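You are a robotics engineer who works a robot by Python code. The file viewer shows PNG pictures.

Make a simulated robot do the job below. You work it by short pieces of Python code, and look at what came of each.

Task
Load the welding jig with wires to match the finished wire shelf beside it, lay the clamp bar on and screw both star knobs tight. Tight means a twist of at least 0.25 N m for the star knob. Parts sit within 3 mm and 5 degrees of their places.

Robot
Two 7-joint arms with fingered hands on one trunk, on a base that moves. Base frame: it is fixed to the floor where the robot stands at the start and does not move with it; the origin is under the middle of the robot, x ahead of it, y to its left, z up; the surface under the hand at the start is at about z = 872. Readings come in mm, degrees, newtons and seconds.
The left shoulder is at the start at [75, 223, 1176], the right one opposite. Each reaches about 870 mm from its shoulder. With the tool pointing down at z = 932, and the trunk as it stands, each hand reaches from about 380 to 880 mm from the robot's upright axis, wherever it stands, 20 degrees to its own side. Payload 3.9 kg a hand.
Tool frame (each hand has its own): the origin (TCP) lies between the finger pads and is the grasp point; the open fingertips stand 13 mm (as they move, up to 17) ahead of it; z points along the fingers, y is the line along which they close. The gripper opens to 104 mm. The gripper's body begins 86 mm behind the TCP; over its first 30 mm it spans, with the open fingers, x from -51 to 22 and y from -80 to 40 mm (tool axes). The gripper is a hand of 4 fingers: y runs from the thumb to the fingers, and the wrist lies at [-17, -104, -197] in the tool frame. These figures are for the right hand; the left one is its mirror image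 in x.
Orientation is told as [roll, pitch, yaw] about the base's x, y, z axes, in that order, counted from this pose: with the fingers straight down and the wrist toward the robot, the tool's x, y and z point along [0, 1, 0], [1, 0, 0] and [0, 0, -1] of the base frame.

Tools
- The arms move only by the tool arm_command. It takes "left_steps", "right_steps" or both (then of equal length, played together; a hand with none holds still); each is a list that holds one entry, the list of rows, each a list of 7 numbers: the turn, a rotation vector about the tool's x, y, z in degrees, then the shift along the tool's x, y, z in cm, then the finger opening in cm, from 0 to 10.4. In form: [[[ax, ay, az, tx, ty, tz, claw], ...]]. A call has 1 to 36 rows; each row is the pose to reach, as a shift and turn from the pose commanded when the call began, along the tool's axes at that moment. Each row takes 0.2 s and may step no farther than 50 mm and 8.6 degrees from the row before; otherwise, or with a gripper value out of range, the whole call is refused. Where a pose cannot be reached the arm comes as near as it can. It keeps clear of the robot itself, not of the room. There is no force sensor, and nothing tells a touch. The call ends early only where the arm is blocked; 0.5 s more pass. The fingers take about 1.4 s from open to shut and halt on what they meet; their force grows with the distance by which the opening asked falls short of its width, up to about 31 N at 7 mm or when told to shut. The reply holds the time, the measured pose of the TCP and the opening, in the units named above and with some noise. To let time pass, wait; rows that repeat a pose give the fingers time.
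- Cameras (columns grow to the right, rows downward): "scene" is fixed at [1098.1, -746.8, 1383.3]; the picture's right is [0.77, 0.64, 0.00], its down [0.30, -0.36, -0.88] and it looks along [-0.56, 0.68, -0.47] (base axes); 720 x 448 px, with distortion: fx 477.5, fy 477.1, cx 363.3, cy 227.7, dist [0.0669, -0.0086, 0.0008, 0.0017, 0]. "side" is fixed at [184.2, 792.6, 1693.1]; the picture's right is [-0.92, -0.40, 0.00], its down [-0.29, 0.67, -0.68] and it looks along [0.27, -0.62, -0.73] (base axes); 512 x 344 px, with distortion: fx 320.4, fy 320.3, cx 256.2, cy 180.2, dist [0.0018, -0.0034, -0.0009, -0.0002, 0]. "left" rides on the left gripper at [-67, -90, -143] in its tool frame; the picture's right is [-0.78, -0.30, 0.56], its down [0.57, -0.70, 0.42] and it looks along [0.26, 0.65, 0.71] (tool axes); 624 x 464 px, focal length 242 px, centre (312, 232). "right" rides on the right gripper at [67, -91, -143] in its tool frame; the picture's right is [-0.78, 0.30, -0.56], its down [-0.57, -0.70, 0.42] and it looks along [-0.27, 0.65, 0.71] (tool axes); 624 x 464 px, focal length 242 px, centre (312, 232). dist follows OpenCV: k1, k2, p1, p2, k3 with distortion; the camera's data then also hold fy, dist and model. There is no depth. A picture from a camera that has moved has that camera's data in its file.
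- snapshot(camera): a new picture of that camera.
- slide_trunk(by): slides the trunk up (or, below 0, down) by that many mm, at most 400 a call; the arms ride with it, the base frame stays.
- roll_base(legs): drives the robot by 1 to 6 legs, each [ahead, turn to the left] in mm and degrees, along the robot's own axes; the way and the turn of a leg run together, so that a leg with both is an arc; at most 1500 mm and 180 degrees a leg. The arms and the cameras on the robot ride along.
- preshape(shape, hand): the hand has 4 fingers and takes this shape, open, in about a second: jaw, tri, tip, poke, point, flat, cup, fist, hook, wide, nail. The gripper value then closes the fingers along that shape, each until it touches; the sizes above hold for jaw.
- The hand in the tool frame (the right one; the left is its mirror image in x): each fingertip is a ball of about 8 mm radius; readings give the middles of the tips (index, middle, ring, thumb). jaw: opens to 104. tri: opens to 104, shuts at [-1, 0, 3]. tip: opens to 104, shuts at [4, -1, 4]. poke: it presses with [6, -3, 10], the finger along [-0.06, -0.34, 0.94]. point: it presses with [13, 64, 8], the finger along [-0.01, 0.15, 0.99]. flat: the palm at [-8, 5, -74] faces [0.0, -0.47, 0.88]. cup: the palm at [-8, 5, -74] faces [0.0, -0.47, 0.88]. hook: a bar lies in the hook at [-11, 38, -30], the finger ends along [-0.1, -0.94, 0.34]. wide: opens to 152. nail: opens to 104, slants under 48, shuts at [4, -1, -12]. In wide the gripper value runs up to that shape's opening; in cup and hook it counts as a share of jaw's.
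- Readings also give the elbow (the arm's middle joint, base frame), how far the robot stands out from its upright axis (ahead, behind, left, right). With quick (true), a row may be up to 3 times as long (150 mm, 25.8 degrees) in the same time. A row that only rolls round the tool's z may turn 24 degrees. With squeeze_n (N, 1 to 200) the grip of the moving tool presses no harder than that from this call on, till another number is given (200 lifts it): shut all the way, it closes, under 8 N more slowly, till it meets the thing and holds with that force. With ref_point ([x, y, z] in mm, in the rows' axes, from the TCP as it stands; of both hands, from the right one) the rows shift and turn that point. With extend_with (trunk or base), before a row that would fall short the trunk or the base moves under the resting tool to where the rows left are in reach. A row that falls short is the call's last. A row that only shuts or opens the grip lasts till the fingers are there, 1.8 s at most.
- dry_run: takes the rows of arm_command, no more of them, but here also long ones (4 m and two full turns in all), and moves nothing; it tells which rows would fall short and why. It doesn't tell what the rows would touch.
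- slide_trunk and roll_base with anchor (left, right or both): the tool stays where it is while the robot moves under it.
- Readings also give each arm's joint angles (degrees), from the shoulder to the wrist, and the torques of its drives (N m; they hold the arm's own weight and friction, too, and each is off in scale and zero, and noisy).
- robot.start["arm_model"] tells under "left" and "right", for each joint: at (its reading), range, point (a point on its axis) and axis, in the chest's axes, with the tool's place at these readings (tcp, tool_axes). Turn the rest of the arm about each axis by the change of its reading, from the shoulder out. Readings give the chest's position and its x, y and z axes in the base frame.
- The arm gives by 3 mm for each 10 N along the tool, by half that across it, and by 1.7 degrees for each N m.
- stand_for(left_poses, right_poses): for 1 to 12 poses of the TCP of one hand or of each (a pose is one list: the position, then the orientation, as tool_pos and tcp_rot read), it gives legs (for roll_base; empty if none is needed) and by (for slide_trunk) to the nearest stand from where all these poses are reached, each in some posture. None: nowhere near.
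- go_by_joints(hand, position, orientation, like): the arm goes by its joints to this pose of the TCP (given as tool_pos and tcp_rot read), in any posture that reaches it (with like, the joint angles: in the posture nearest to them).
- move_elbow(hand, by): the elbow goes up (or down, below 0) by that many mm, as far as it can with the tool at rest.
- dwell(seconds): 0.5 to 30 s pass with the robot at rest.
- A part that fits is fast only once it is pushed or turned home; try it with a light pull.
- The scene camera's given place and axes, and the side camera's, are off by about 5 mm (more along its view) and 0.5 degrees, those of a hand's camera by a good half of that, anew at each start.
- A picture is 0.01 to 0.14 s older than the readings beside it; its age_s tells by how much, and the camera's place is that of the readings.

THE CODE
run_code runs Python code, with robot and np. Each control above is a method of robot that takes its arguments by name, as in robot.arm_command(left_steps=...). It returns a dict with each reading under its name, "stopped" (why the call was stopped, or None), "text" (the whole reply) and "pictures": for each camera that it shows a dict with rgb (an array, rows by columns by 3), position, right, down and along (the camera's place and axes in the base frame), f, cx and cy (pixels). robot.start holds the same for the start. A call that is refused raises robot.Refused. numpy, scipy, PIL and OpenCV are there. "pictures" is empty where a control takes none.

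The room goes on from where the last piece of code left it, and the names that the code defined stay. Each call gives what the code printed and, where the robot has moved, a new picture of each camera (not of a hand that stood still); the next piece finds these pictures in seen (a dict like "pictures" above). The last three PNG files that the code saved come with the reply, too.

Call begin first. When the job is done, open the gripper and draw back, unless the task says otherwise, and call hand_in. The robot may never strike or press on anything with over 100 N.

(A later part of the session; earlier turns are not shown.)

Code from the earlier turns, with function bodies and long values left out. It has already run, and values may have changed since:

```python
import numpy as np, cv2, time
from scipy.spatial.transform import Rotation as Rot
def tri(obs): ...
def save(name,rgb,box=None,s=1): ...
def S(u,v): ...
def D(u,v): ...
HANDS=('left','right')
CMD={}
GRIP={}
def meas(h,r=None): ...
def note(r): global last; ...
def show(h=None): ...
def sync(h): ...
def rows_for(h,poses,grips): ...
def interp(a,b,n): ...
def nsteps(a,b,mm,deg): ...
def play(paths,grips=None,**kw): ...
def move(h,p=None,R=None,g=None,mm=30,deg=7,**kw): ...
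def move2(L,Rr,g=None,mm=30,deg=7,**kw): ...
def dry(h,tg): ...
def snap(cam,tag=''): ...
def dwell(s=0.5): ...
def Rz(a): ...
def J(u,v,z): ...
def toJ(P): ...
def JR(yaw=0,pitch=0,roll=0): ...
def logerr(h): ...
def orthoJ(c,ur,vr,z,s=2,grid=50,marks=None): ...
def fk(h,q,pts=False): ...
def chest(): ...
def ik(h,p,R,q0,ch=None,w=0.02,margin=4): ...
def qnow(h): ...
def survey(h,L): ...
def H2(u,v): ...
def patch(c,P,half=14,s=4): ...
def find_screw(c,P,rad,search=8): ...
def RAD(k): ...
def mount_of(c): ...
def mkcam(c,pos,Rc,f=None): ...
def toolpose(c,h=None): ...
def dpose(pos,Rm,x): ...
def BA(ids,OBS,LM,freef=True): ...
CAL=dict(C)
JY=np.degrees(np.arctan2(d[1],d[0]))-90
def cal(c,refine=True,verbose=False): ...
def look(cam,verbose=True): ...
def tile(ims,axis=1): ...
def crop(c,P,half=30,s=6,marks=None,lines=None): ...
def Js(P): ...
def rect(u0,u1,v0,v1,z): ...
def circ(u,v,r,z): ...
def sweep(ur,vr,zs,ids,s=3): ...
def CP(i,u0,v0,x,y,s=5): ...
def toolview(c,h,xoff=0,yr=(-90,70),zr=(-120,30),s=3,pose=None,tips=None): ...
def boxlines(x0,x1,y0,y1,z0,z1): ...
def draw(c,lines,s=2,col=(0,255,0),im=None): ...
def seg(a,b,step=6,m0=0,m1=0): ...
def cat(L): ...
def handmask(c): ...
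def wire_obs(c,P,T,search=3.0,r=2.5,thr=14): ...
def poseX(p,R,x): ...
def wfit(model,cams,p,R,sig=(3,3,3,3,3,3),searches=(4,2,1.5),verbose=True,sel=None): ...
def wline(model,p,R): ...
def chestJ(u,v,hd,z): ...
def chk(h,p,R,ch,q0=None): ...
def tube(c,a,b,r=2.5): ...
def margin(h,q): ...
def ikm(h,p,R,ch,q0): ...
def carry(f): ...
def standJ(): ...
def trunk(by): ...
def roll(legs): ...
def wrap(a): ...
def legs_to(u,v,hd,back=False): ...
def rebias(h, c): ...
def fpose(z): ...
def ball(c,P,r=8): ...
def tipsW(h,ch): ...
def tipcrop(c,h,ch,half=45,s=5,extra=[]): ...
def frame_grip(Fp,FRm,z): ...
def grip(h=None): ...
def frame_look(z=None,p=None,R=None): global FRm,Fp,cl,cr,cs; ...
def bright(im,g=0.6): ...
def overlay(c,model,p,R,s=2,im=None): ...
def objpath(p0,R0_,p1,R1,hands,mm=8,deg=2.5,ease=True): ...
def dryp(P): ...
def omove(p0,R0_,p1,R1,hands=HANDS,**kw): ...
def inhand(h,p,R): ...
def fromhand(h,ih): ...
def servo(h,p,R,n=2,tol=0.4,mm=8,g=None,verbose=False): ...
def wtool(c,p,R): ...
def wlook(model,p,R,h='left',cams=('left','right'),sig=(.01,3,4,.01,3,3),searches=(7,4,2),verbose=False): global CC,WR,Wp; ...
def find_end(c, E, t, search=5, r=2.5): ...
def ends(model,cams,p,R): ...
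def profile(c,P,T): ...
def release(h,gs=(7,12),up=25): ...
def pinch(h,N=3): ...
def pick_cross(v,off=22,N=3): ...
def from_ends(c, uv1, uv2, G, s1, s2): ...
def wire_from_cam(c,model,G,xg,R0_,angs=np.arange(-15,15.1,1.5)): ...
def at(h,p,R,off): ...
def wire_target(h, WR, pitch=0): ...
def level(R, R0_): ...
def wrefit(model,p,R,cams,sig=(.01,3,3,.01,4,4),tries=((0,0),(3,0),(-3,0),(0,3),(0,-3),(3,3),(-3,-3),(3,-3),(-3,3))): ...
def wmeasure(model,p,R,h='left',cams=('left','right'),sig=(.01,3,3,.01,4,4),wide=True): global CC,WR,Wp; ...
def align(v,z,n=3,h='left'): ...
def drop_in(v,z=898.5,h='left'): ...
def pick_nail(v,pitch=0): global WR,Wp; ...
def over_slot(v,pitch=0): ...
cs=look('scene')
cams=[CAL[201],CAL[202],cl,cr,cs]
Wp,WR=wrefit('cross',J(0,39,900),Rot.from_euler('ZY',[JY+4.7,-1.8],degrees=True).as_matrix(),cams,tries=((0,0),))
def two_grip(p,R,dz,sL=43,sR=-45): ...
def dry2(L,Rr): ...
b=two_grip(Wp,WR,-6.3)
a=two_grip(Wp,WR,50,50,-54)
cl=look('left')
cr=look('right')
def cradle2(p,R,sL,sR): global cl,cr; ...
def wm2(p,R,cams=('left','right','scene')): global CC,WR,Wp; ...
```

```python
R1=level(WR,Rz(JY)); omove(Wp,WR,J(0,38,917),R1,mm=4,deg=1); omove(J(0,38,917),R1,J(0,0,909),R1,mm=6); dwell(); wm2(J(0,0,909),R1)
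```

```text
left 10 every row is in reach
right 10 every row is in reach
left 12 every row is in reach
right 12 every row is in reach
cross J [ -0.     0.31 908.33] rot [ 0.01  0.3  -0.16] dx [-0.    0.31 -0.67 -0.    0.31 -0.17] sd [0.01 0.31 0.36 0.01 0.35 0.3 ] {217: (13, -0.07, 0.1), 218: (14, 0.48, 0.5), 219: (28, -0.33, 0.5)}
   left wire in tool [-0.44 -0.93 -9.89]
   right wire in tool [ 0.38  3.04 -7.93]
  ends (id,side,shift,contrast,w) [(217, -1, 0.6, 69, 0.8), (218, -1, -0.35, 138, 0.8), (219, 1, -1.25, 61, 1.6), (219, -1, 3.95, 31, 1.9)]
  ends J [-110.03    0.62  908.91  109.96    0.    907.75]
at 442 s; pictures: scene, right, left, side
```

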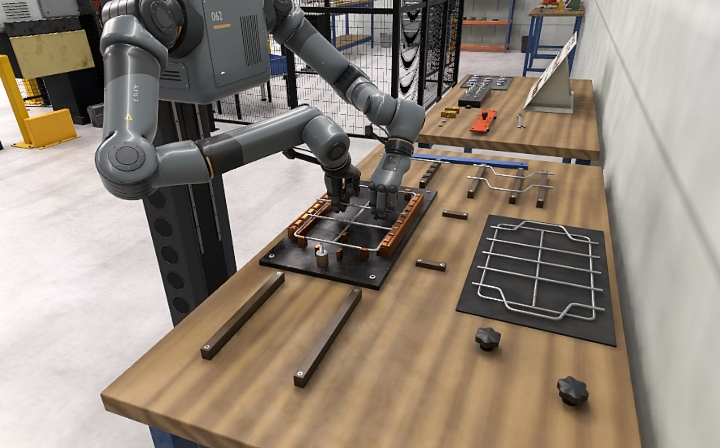

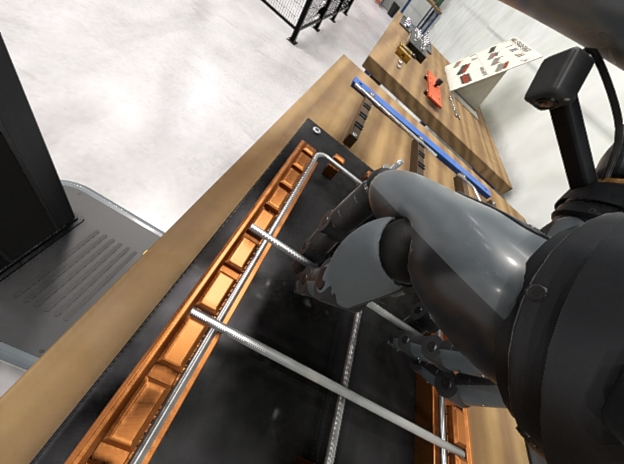

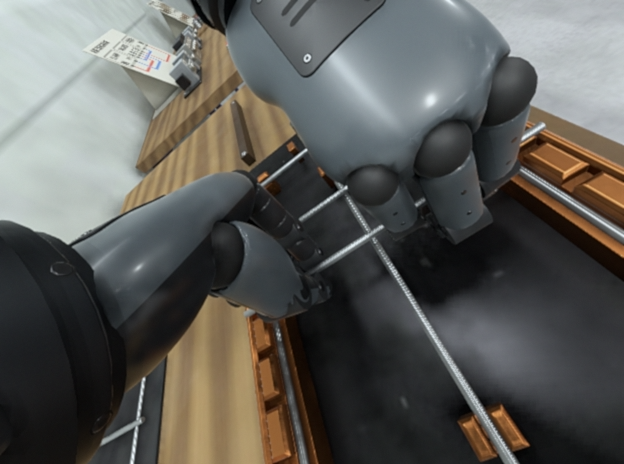

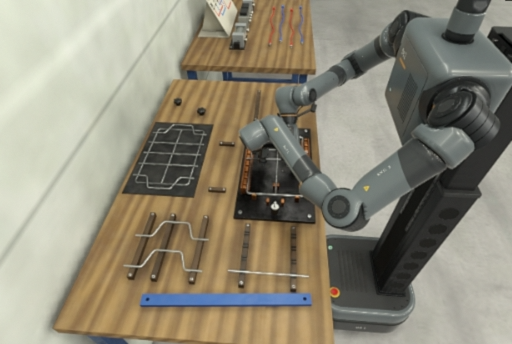

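```python
def set2(v):
    R1=level(WR,Rz(JY)); omove(Wp,WR,J(0,v,897.3),R1,mm=3,deg=1); dwell(); wm2(J(0,v,897.3),R1)
    E=toJ(wline('cross',Wp,WR))-[[-110,v,897],[110,v,897]]
    if np.abs(E).max()>2: print('not seated',E); return
    for g in (4,8,13): play({h:[CMD[h]]*3 for h in HANDS},{'left':g,'right':g})
    move2(*[(CMD[h][0]+[0,0,40],CMD[h][1]) for h in HANDS],mm=6); dwell(); wm2(J(0,v,896.6),Rz(JY))
set2(0)
```

```text
left 7 every row is in reach
right 7 every row is in reach
cross J [  0.     0.31 898.65] rot [0.01 1.26 0.13] dx [0.   0.31 1.35 0.   1.26 0.13] sd [0.01 0.3  0.36 0.01 0.37 0.32] {220: (14, 0.1, 0.17), 221: (13, -0.04, 0.18), 222: (25, 0.36, 0.66)}
   left wire in tool [-0.25 -1.89 -9.96]
   right wire in tool [  0.29   2.96 -11.16]
  ends (id,side,shift,contrast,w) [(220, -1, 0.95, 95, 0.8), (221, -1, -0.9, 142, 0.8), (222, 1, 4.75, 31, 1.6), (222, -1, 1.8, 26, 1.9)]
  ends J [-110.13    0.06  901.07  109.81    0.56  896.24]
not seated [[-0.13  0.06  4.07]
 [-0.19  0.56 -0.76]]
at 444 s; pictures: scene, right, left, side
```

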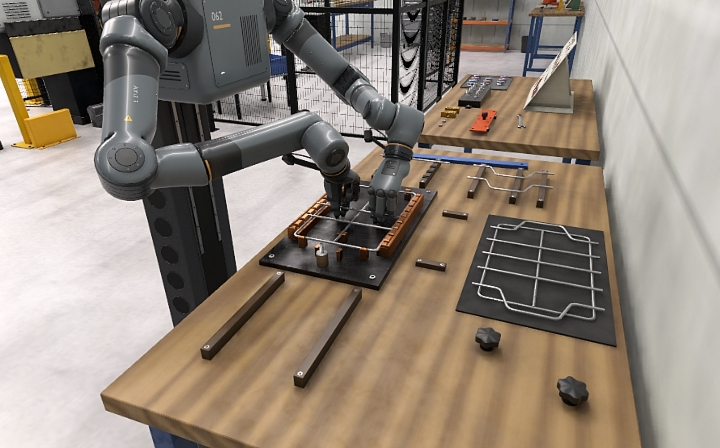

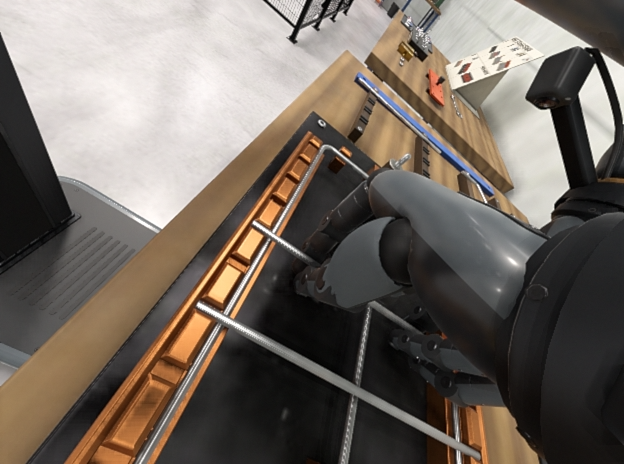

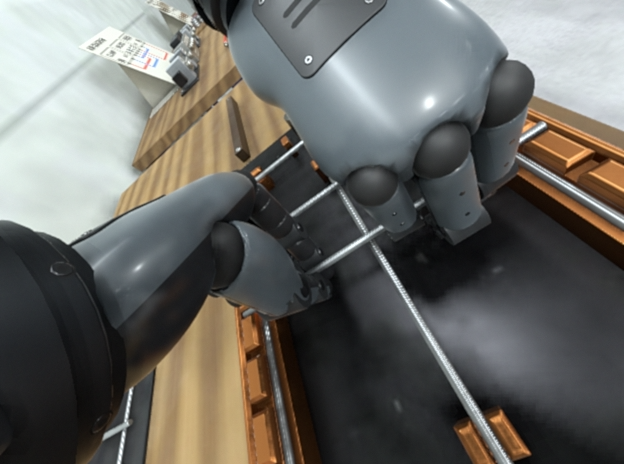

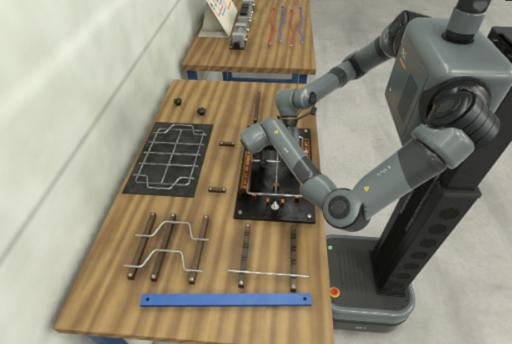

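```python
save('a.png',tile([tile([crop(CC['right'],J(-108,v,897),22,12,marks=[J(-110,v,896),J(-110,v,901)]) for v in (0,-60)]+[crop(CC['left'],J(-108,0,897),22,12,marks=[J(-110,0,896),J(-110,0,901)])]),
 tile([orthoJ(CC['right'],(-125,-90),(-75,15),z,8,5) for z in (896,901)])],0))
```

```text
at 444 s; pictures: a.png
```

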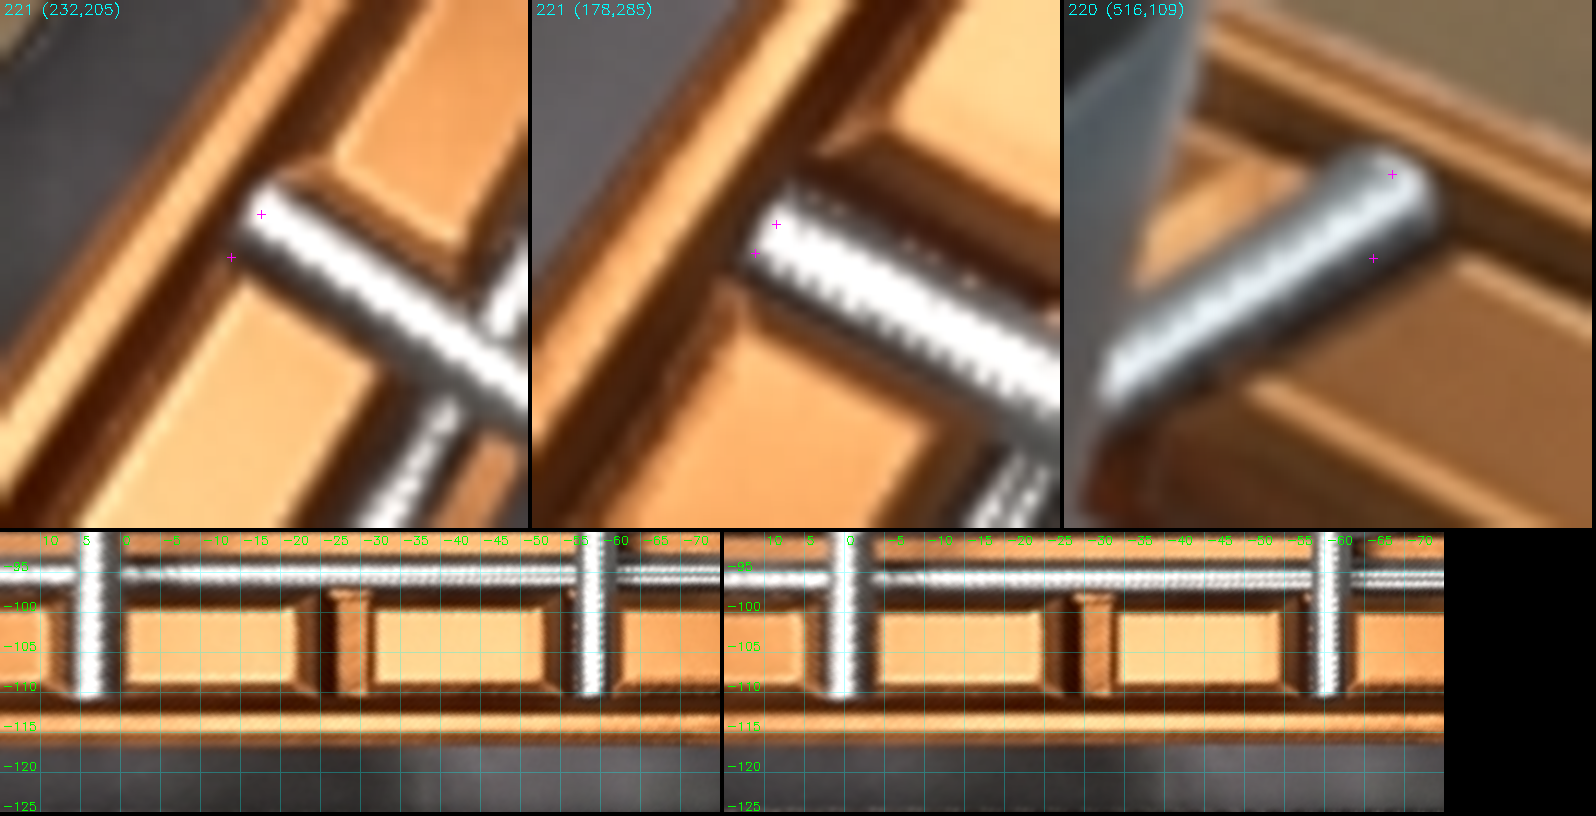

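```python
def shift2(d,mm=3): move2(*[(CMD[h][0]+Rz(JY)@np.array(d,float),CMD[h][1]) for h in HANDS],mm=mm)
shift2([0,0,7]); shift2([0.9,0,0]); shift2([0,0,-7.3]); dwell(); wm2(J(0,0,897),Rz(JY))
```

```text
cross J [ -0.     0.25 898.23] rot [ 0.  -0.6 -0. ] dx [-0.    0.25  1.23  0.   -0.6  -0.  ] sd [0.01 0.3  0.35 0.01 0.36 0.31] {223: (14, 0.07, 0.15), 224: (14, 0.27, 0.28), 225: (28, -0.42, 0.55)}
   left wire in tool [ -0.67  -1.24 -11.59]
   right wire in tool [ 0.48  2.76 -8.18]
  ends (id,side,shift,contrast,w) [(223, -1, 0.0, 134, 0.8), (224, -1, -0.45, 135, 0.8), (225, 1, -1.4, 77, 1.6), (225, -1, -0.05, 96, 1.9)]
  ends J [-110.22    0.26  897.09  109.77    0.24  899.38]
at 447 s; pictures: scene, side
```

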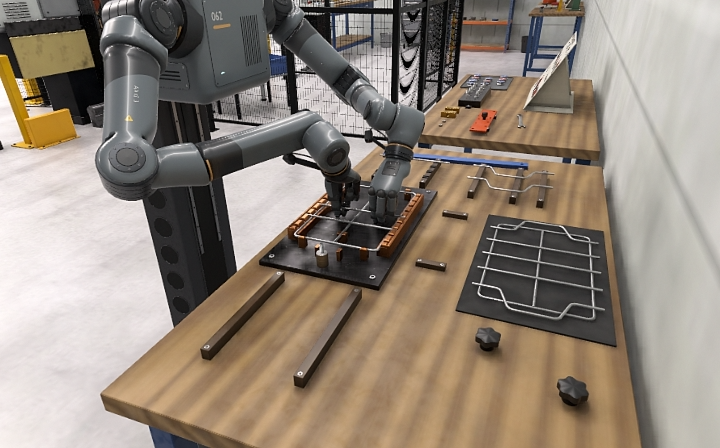

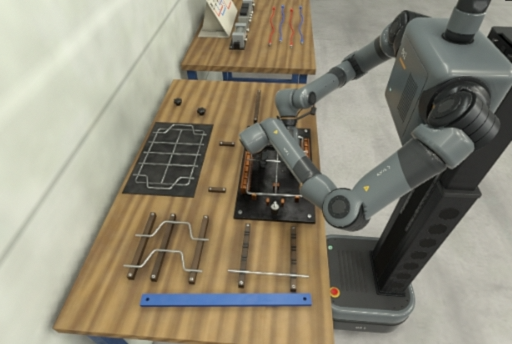

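```python
for g in (4,8,13): play({h:[CMD[h]]*3 for h in HANDS},{'left':g,'right':g})
shift2([0,0,45],6)
move2((J(90,130,975),JR(-90)),(J(40,-130,975),JR(90)))
dwell(); wm2(J(0,0,896.6),Rz(JY))
cams=list(CC.values()); wfit('cross',cams,J(0,-60,896.5),Rz(JY),sig=(.01,3,3,.01,3,3),searches=(3,2))
save('b.png',tile([orthoJ(CC[k],(-130,130),(-190,190),896.5,3,20) for k in HANDS],0))
```

```text
cross J [ -0.    -0.35 897.34] rot [-0.    0.07 -0.33] dx [-0.   -0.35  0.74 -0.    0.07 -0.33] sd [0.01 0.24 0.21 0.01 0.21 0.24] {226: (51, 0.0, 0.13), 227: (38, -0.02, 0.12), 228: (44, 0.08, 0.36)}
   left wire in tool [ -0.   129.81  79.05]
   right wire in tool [ -1.21 131.19  76.73]
  ends (id,side,shift,contrast,w) [(226, -1, 0.05, 115, 1.1), (227, -1, -0.4, 117, 1.0), (228, 1, 4.45, 43, 1.6), (228, -1, 0.05, 58, 1.9)]
  ends J [-110.2     0.28  897.48  109.8    -0.97  897.2 ]
cross J [ -0.  -60.4 897.3] rot [-0.    0.08 -0.32] dx [-0.   -0.4   0.8   0.    0.08 -0.32] sd [0.01 0.24 0.21 0.01 0.21 0.25] {226: (53, 0.08, 0.13), 227: (36, -0.18, 0.19), 228: (52, 0.2, 0.32)}
at 454 s; pictures: scene, right, left, side, b.png
```

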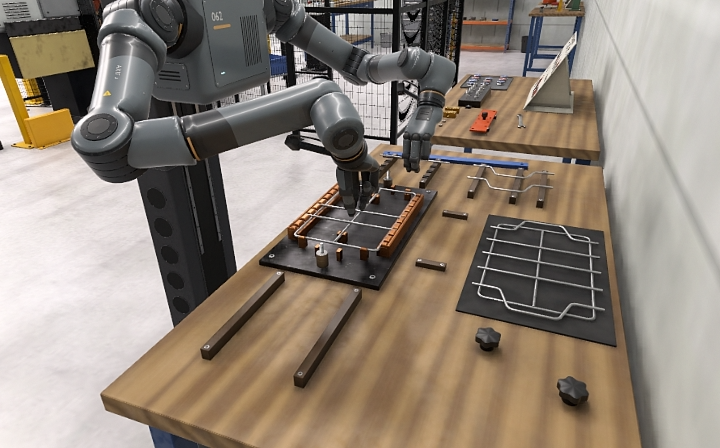

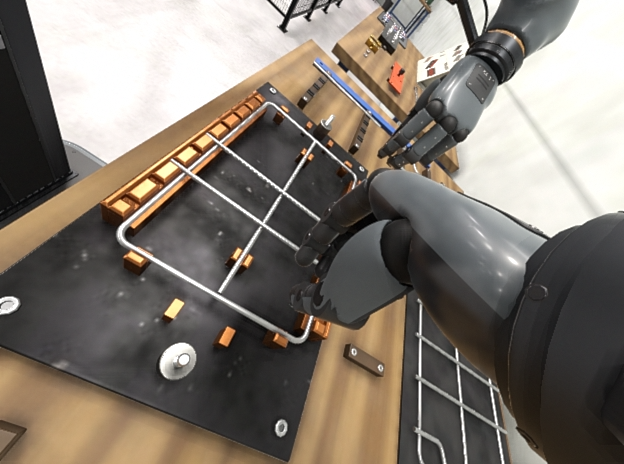

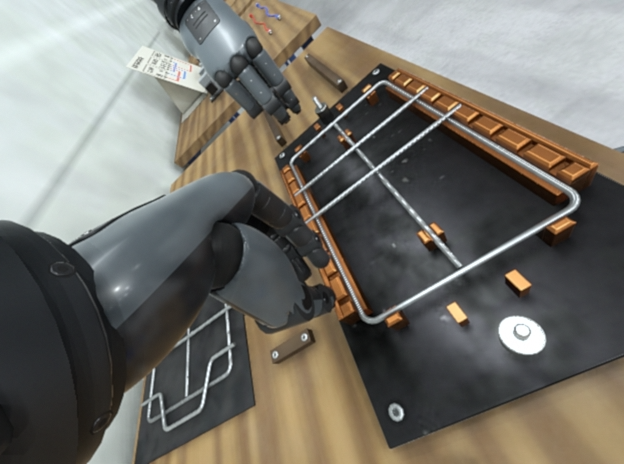

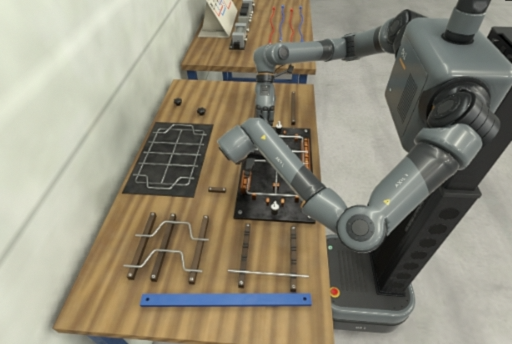

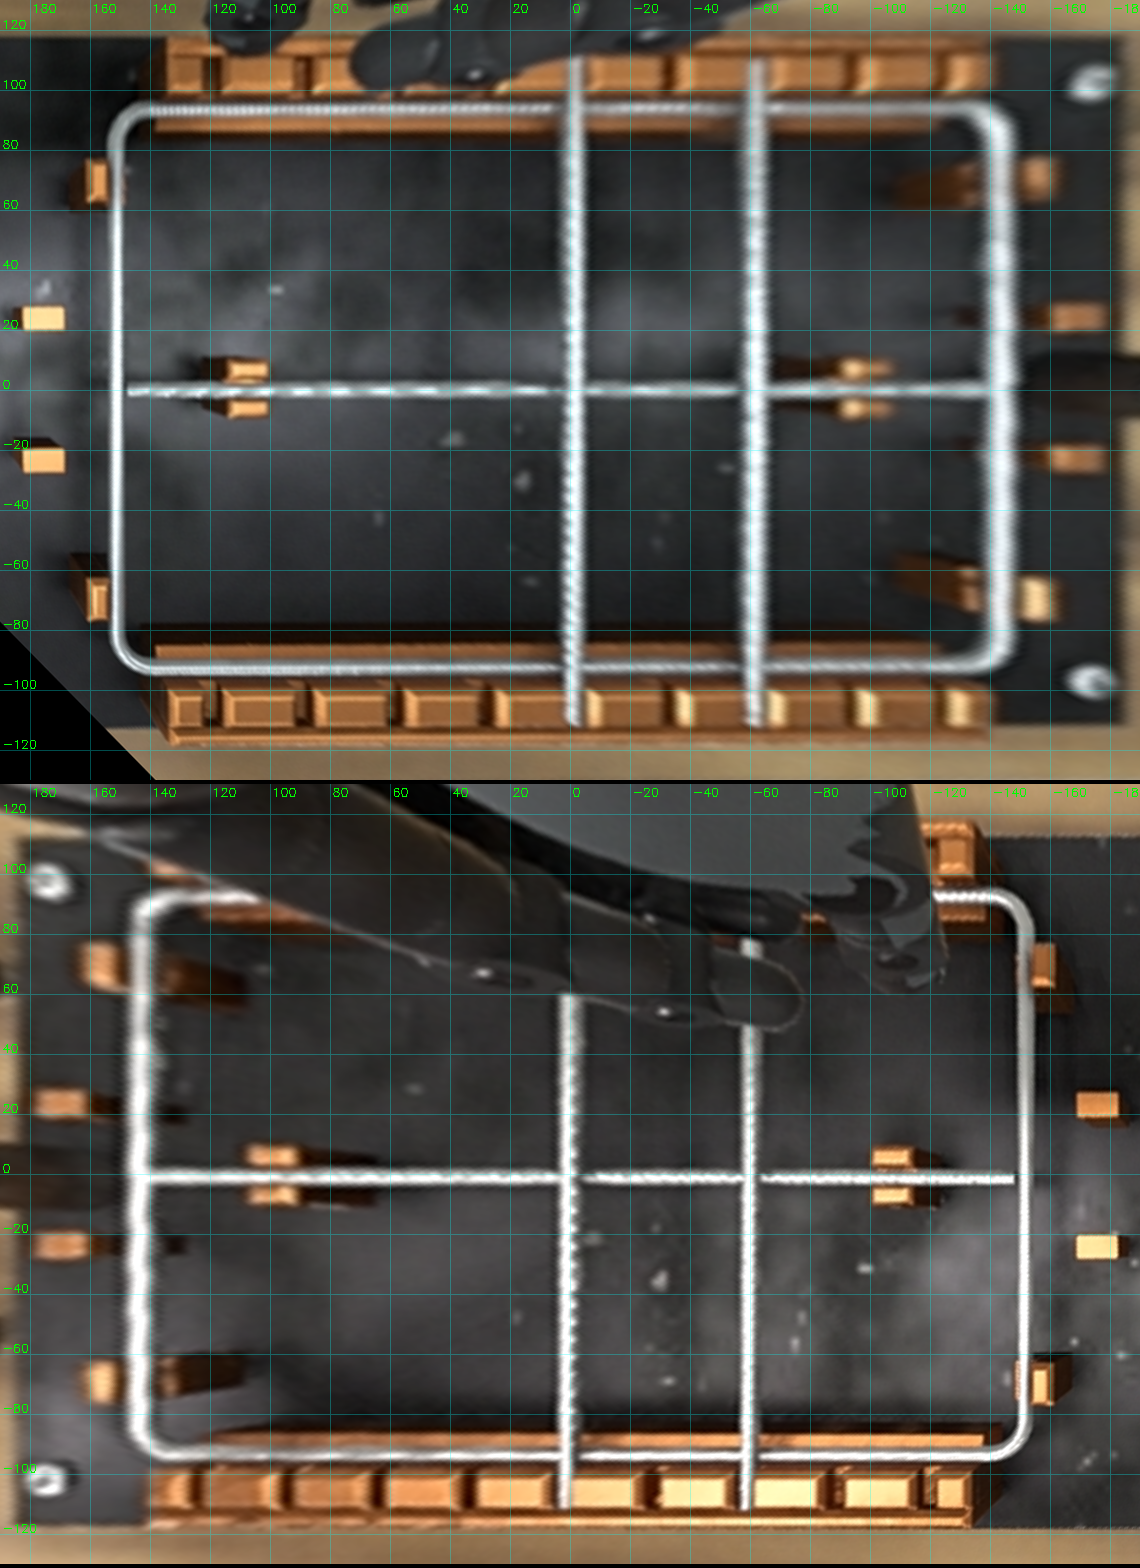

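```python
def chkm(h,p,R,ch):
    q,m,el=ikm(h,p,R,ch,np.array([20,40,-25,110,70,-80,-40.])); return '%s m%.0f elbz%.0f'%(h[0],m,el[2])
for stand in [(-430,230,0,1295),(-380,230,0,1295),(-330,200,0,1295),(-330,150,0,1270),(-300,150,0,1295)]:
    ch=chestJ(*stand); print(stand)
    print('  c3',[chkm('left',J(51,423,z),JR(-90),ch) for z in (875,950)],[chkm('right',J(-35,423,z),JR(90),ch) for z in (875,950)],'place',[chkm('left',J(41,60,z),JR(-90),ch) for z in (888,950)],[chkm('right',J(-45,60,z),JR(90),ch) for z in (888,950)])
    print('  hR',[chkm('right',J(295,280,z),JR(90),ch) for z in (875,1000)],[chkm('right',J(0,-150,z),JR(90),ch) for z in (910,1000)],'hL',[chkm('left',J(295,380,z),JR(-90),ch) for z in (875,1000)],[chkm('left',J(0,150,z),JR(-90),ch) for z in (910,1000)])
```

```text
(-430, 230, 0, 1295)
  c3 ['l m20 elbz1087', 'l m20 elbz1101'] ['r m20 elbz1043', 'r m20 elbz1057'] place ['l m20 elbz1070', 'l m20 elbz1082'] ['r m20 elbz1047', 'r m9 elbz1096']
  hR ['r m-52 elbz1208', 'r m-28 elbz1261'] ['r m20 elbz1117', 'r m20 elbz1158'] hL ['l m-38 elbz1207', 'l m-14 elbz1260'] ['l m20 elbz1050', 'l m20 elbz1071']
(-380, 230, 0, 1295)
  c3 ['l m20 elbz1088', 'l m20 elbz1099'] ['r m20 elbz1028', 'r m20 elbz1041'] place ['l m20 elbz1049', 'l m20 elbz1062'] ['r m9 elbz1100', 'r m5 elbz1020']
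  hR ['r m-18 elbz1204', 'r m20 elbz1216'] ['r m20 elbz1110', 'r m20 elbz1157'] hL ['l m-4 elbz1200', 'l m20 elbz1187'] ['l m20 elbz1037', 'l m20 elbz1033']
(-330, 200, 0, 1295)
  c3 ['l m20 elbz1098', 'l m14 elbz1101'] ['r m20 elbz1021', 'r m20 elbz1033'] place ['l m20 elbz1031', 'l m20 elbz1042'] ['r m5 elbz1036', 'r m-32 elbz1015']
  hR ['r m20 elbz1154', 'r m20 elbz1165'] ['r m20 elbz1104', 'r m14 elbz1119'] hL ['l m20 elbz1127', 'l m20 elbz1152'] ['l m20 elbz1005', 'l m9 elbz1015']
(-330, 150, 0, 1270)
  c3 ['l m20 elbz1078', 'l m14 elbz1076'] ['r m20 elbz1025', 'r m20 elbz1044'] place ['l m20 elbz1010', 'l m20 elbz1023'] ['r m5 elbz1004', 'r m-41 elbz983']
  hR ['r m20 elbz1164', 'r m20 elbz1165'] ['r m14 elbz1104', 'r m9 elbz1238'] hL ['l m20 elbz1112', 'l m20 elbz1141'] ['l m9 elbz1018', 'l m-6 elbz982']
(-300, 150, 0, 1295)
  c3 ['l m20 elbz1105', 'l m9 elbz1099'] ['r m20 elbz1038', 'r m20 elbz1054'] place ['l m20 elbz1026', 'l m20 elbz1013'] ['r m5 elbz1048', 'r m-39 elbz1052']
  hR ['r m20 elbz1140', 'r m20 elbz1157'] ['r m9 elbz1105', 'r m5 elbz1221'] hL ['l m20 elbz1117', 'l m20 elbz1144'] ['l m9 elbz1020', 'l m-13 elbz1007']
at 454 s; pictures: none, as the robot has not moved
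```

```python
move2((J(20,170,1000),JR(-90)),(J(20,-70,1000),JR(90)))
lg=legs_to(-450,210,0); print(lg); roll(lg); dwell()
cl=look('left'); cr=look('right'); show()
```

```text
[[0, np.float64(92.39028736033947)], [np.float64(151.36527961128212), 0], [0, np.float64(-92.33488801227776)]]
left meas-cmd [-0.54 -0.05  1.1  -0.17 -0.15 -0.52]
right meas-cmd [-0.87  2.57 -0.6  -0.27  0.23 -0.12]
stand [-447.14  210.71   -3.22] z 1295.3
img 229 left screws ['A', 'B', 'D', 'r1', 'r4', 'r5', 'r6', 'f1'] corr [-0.69  0.1  -0.44 -0.16  0.09 -0.14] true-cmd(J) [-0.93  0.56  0.06] [-0.23  0.05 -0.25]
img 230 right screws ['D', 'r1', 'r2', 'r3', 's0'] corr [ 0.41 -0.17 -0.01 -0.09  0.02 -0.21] true-cmd(J) [ 0.42  1.3  -0.31] [-0.17  0.2  -0.22]
left pos [ 376.4  293.5 1000.9] rot [0.2, -0.2, -74.5] w 13.0 q [ 26.2  53.7 -31.  121.6  84.8 -74.5 -37.7] elb [  43.8  535.5 1147.6]
right pos [441.3  65.3 999.3] rot [0.3, 0.2, 105.7] w 14.2 q [ 23.1  52.3 -26.7 121.   84.2 -77.9 -39.6] elb [ 270.9 -300.3 1138.8]
at 466 s; pictures: scene, right, left, side
```

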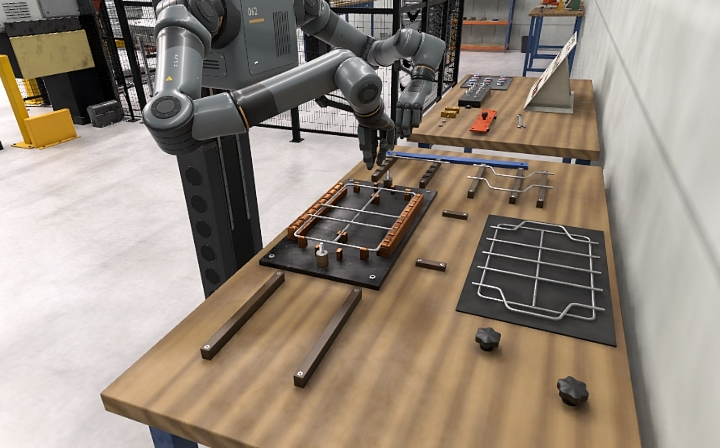

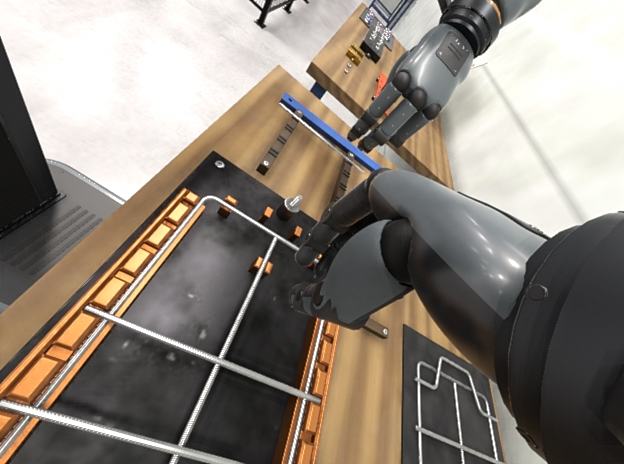

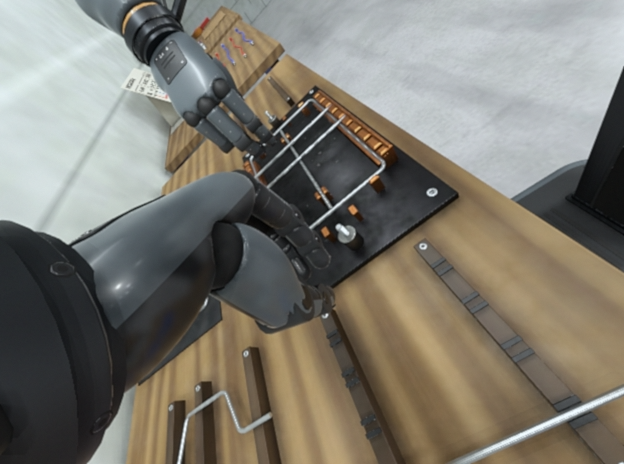

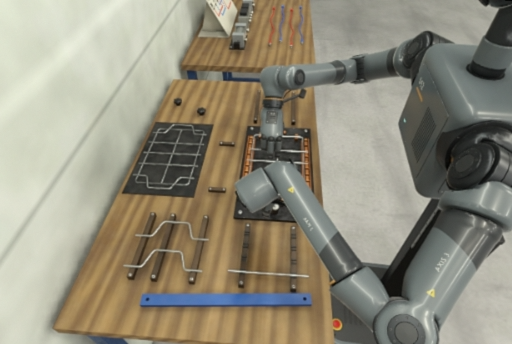

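```python
rebias('left',cl); rebias('right',cr)
Wp,WR=J(10.2,423.5,881.7),Rz(JY-0.1)
a=two_grip(Wp,WR,45,41,-45); b=two_grip(Wp,WR,-6.3,41,-45)
a0=((a[0][0]+Rz(JY)@[0,60,40],a[0][1]),(a[1][0]+Rz(JY)@[0,-100,40],a[1][1]))
if dry2([a0[0],a[0],b[0]],[a0[1],a[1],b[1]]):
    move2(*a0); move2(*a,mm=20); dwell(); cl=look('left'); cr=look('right'); show()
    wfit('cross',[cl,cr],Wp,WR,sig=(.01,2,2,.01,2,2)); ends('cross',[cl,cr],Wp,WR)
```

```text
every row is in reach
left fingertips at the last pose, as now bent (base frame): [[361.0, 407.0, 872.0], [379.0, 413.0, 872.0], [391.0, 439.0, 930.0], [360.0, 437.0, 873.0]]
right fingertips at the last pose, as now bent (base frame): [[270.0, 407.0, 871.0], [288.0, 412.0, 872.0], [313.0, 398.0, 929.0], [287.0, 380.0, 872.0]]
img 231 left screws ['r2', 'r3', 'r7', 'r9'] corr [ 0.81  0.42 -0.75 -0.01  0.01  0.06] true-cmd(J) [ 1.27 -0.85 -0.5 ] [-0.11  0.01  0.07]
img 232 right screws ['r2', 'r3'] corr [-0.04 -0.18 -0.25 -0.01  0.    0.02] true-cmd(J) [-0.47  0.1  -0.7 ] [ 0.04 -0.05  0.12]
left pos [364.8 421.4 927.2] rot [0.0, -0.2, -71.2] w 13.0 q [ 16.2  58.2 -23.7 107.1  91.1 -72.8 -59. ] elb [  -4.7  545.9 1147.8]
right pos [281.2 395.6 925.8] rot [-0.1, -0.1, 109.0] w 14.2 q [ 46.    5.8 -65.9  91.3  52.  -62.4 -12.5] elb [ 299.4  -48.3 1101.2]
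cross J [ 10.2  423.39 881.11] rot [-0.    0.5  -0.11] dx [-0.   -0.11 -0.59  0.    0.5  -0.01] sd [0.01 0.33 0.65 0.01 0.59 0.3 ] {231: (20, 0.03, 0.1), 232: (18, -0.0, 0.29)}
  ends (id,side,shift,contrast,w) [(231, -1, -0.15, 75, 0.8), (232, -1, -0.55, 71, 0.8)]
at 472 s; pictures: scene, right, left, side
```

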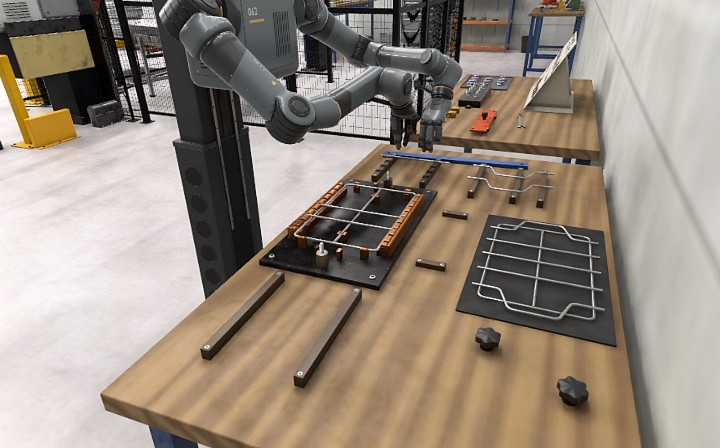

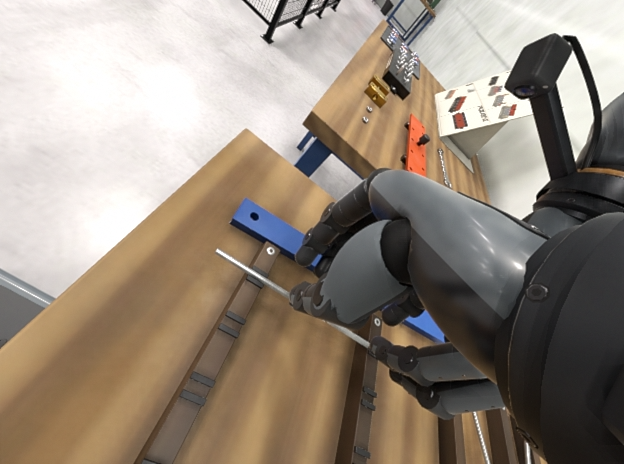

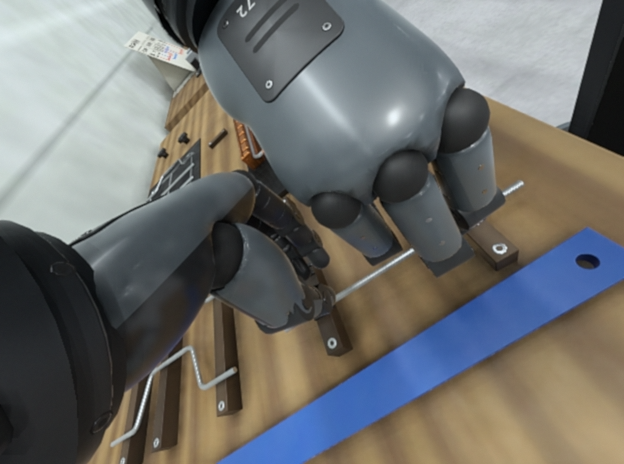

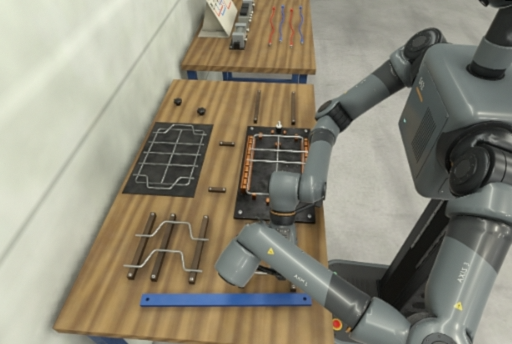

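```python
rebias('left',cl); rebias('right',cr)
cradle2(Wp,WR,39.5,-43.5)
shift2([0,0,14]); dwell(); wm2(Wp+[0,0,16],WR,cams=('left','right'))
```

```text
img 233 left screws ['r2', 'r7', 'r9'] corr [-0.62  0.74 -0.2  -0.01  0.01  0.06] true-cmd(J) [-0.34  0.86  0.25] [-0.1   0.01  0.07]
img 234 right screws ['r3'] corr [-0.45 -0.06 -0.04 -0.   -0.    0.01] true-cmd(J) [0.49 0.17 0.16] [ 0.05 -0.1   0.11]
left w 0.0 [[-7.6, 6.0, 4.3], [11.8, 5.2, 3.0], [-0.3, -5.2, 3.2]]
right w 0.1 [[6.5, 4.9, 4.3], [-10.5, 3.3, 2.5], [0.7, -6.3, 1.2]]
cross J [ 10.2  423.51 896.81] rot [-0.01  0.54 -1.41] dx [-0.    0.01 -0.89  0.    0.54 -1.31] sd [0.01 0.98 1.32 0.01 0.88 0.65] {235: (10, -0.03, 0.2), 236: (10, 0.21, 0.56)}
   left wire in tool [ 0.02  1.57 -6.35]
   right wire in tool [-0.11  1.23 -7.45]
  ends (id,side,shift,contrast,w) [(235, -1, -0.5, 87, 0.8), (236, -1, -1.3, 81, 0.8)]
  ends J [-100.65  426.25  897.85  119.28  420.82  895.78]
at 480 s; pictures: scene, right, left, side
```

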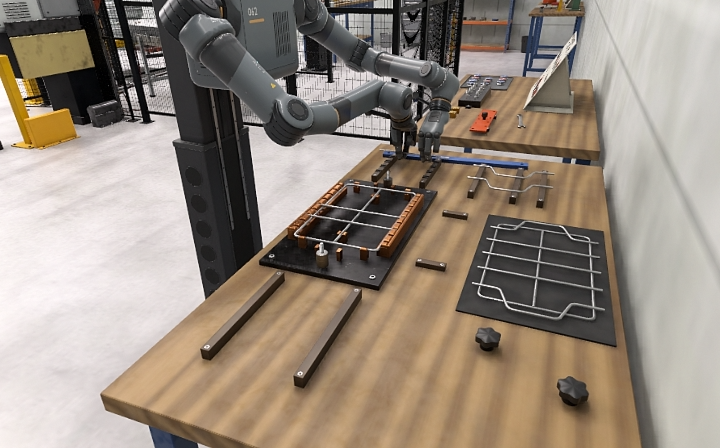

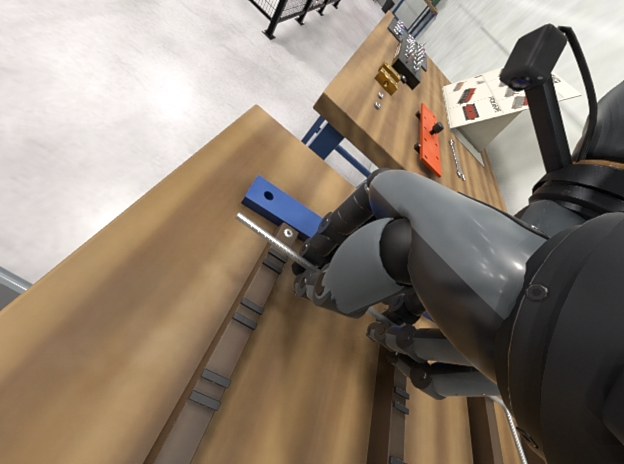

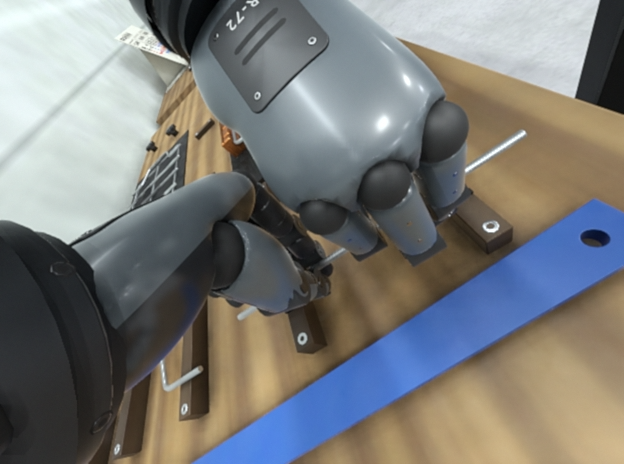

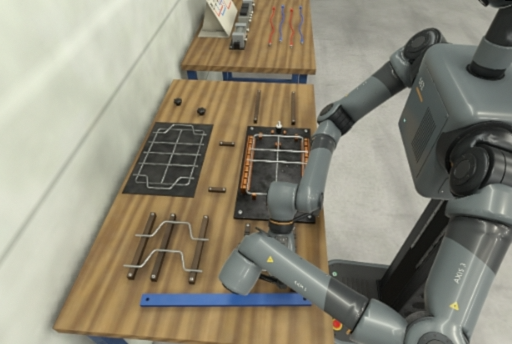

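```python
R1=level(WR,Rz(JY)); p1=J(5,423,952); omove(Wp,WR,p1,R1,mm=10,deg=1); p2=J(0,60,952); omove(p1,R1,p2,R1,mm=18); p3=J(0,60,912); omove(p2,R1,p3,R1,mm=8); dwell(); wm2(p3,R1)
```

```text
left 10 every row is in reach
right 10 every row is in reach
left 33 left hand would fall short: row 5, 6, 7, 8, 9, 10, 11, 12 (row 5: the arm would meet the other arm; short by 13.0 mm and 0.0 degrees; the last pose is in reach with the trunk moved by -50.0 mm; with extend_with the robot looks for a place from which the rows are in reach)
Traceback (most recent call last):
  File "code80", line 2, in <module>
    R1=level(WR,Rz(JY)); p1=J(5,423,952); omove(Wp,WR,p1,R1,mm=10,deg=1); p2=J(0,60,952); omove(p1,R1,p2,R1,mm=18); p3=J(0,60,912); omove(p2,R1,p3,R1,mm=8); dwell(); wm2(p3,R1)
                                                                                          ~~~~~^^^^^^^^^^^^^^^^^^^
  File "code40", line 19, in omove
    P=objpath(p0,R0_,p1,R1,hands,**kw); dryp(P); return play(P)
                                        ~~~~^^^
  File "code40", line 17, in dryp
    if not t.startswith('every'): raise RuntimeError('not in reach')
                                  ^^^^^^^^^^^^^^^^^^^^^^^^^^^^^^^^^^
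RuntimeError: not in reach
at 482 s; pictures: scene, right, left, side
```

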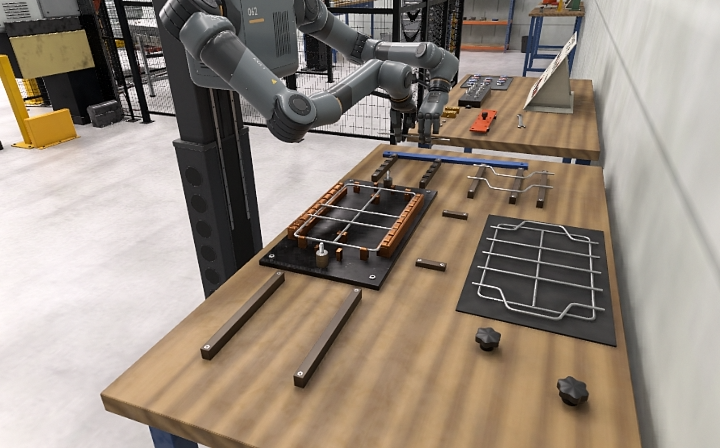

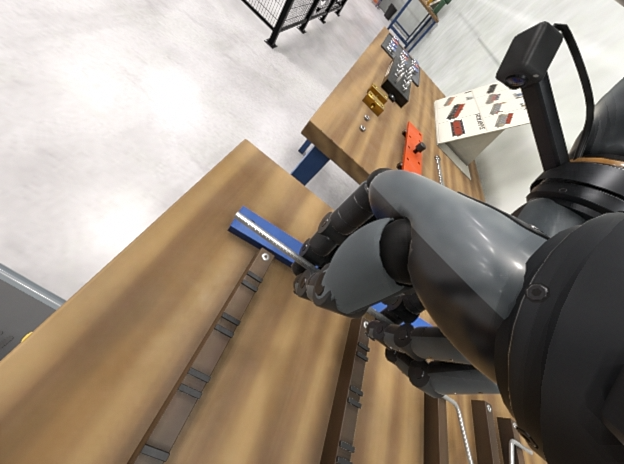

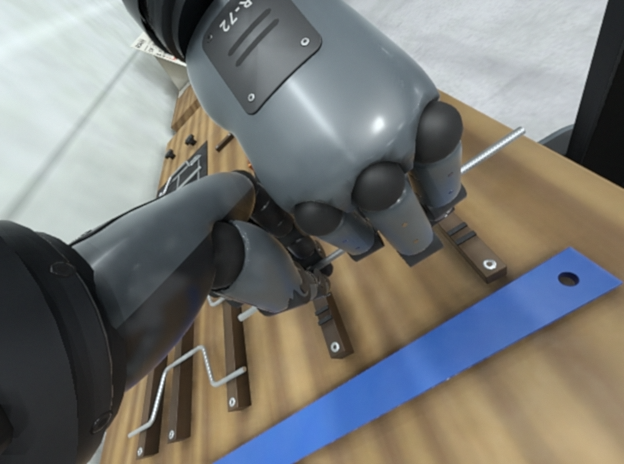

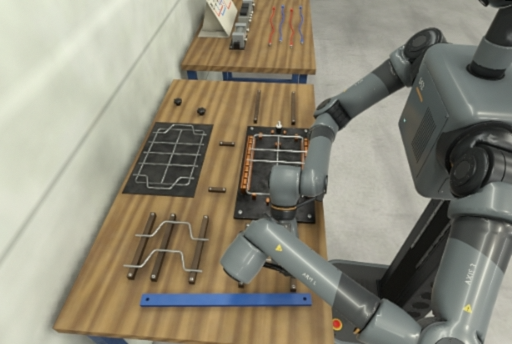

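```python
def dryp(P):
    n=len(next(iter(P.values()))); k=sorted(set(list(range(0,n,max(1,n//16)))+[n-1]))
    r=robot.dry_run(**{h+'_steps':[rows_for(h,[ps[i] for i in k],[GRIP[h]]*len(k))] for h,ps in P.items()}); t=r['text']
    if not t.startswith('every'): print(t[:700]); raise RuntimeError('not in reach')
p2=J(0,60,952); omove(p1,R1,p2,R1,mm=18); p3=J(0,60,912); omove(p2,R1,p3,R1,mm=8); dwell(); wm2(p3,R1)
```

```text
cross J [  0.    59.46 912.94] rot [0.   0.38 0.44] dx [ 0.   -0.54  0.94  0.    0.38  0.44] sd [0.01 0.59 0.44 0.01 0.32 0.41] {237: (10, 0.04, 0.15), 238: (11, 0.21, 0.26), 239: (30, -0.16, 0.47)}
   left wire in tool [ 0.11  0.91 -7.87]
   right wire in tool [-0.1   0.17 -8.56]
  ends (id,side,shift,contrast,w) [(237, -1, 0.3, 81, 0.8), (238, -1, -0.1, 135, 0.8), (239, 1, -0.7, 75, 1.7)]
  ends J [-109.94   58.61  913.68  110.04   60.31  912.21]
at 492 s; pictures: scene, right, left, side
```

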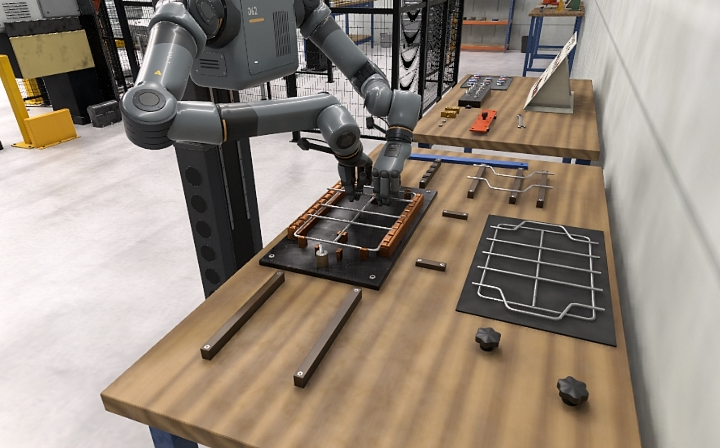

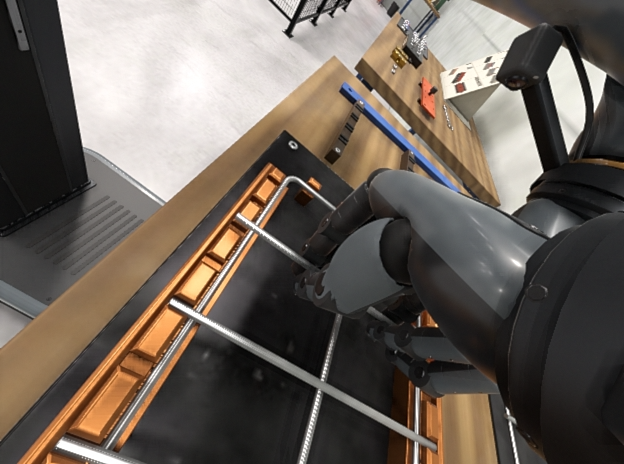

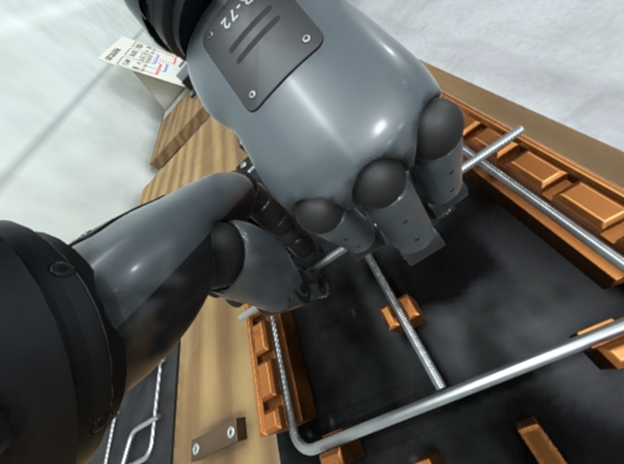

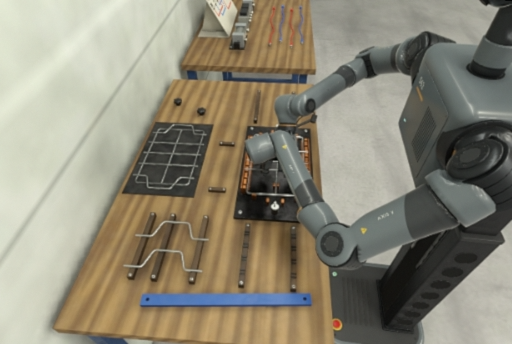

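```python
R1=level(WR,Rz(JY)); omove(Wp,WR,J(0,60,906),R1,mm=3,deg=1); dwell(); wm2(J(0,60,906),R1)
if np.abs(toJ(Wp)-[0,60,906]).max()<2: set2(60)
```

```text
cross J [  0.    60.22 905.69] rot [ 0.   -0.43 -0.51] dx [ 0.    0.22 -0.31  0.   -0.43 -0.51] sd [0.01 0.6  0.44 0.01 0.32 0.42] {240: (10, -0.07, 0.12), 241: (10, 0.21, 0.22), 242: (29, -0.3, 0.63)}
   left wire in tool [ 0.04  0.96 -7.92]
   right wire in tool [-0.07  1.12 -7.33]
  ends (id,side,shift,contrast,w) [(240, -1, -0.85, 68, 0.8), (241, -1, -1.2, 126, 0.8), (242, 1, -2.35, 84, 1.7)]
  ends J [-111.07   61.22  904.86  108.92   59.25  906.5 ]
cross J [ -0.    59.84 898.27] rot [-0.   -0.62  0.46] dx [-0.   -0.16  0.97 -0.   -0.62  0.46] sd [0.01 0.54 0.47 0.01 0.34 0.38] {243: (11, 0.03, 0.22), 244: (12, 0.07, 0.3), 245: (28, -0.03, 0.46)}
   left wire in tool [-0.04  0.91 -9.16]
   right wire in tool [ 0.01  0.82 -8.04]
  ends (id,side,shift,contrast,w) [(243, -1, 0.75, 145, 0.8), (244, -1, 0.6, 95, 0.8), (245, 1, -0.35, 87, 1.7), (245, -1, -0.3, 58, 1.9)]
  ends J [-109.3    58.97  897.08  110.68   60.73  899.48]
not seated [[ 0.7  -1.03  0.08]
 [ 0.68  0.73  2.48]]
at 495 s; pictures: scene, right, left, side
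```

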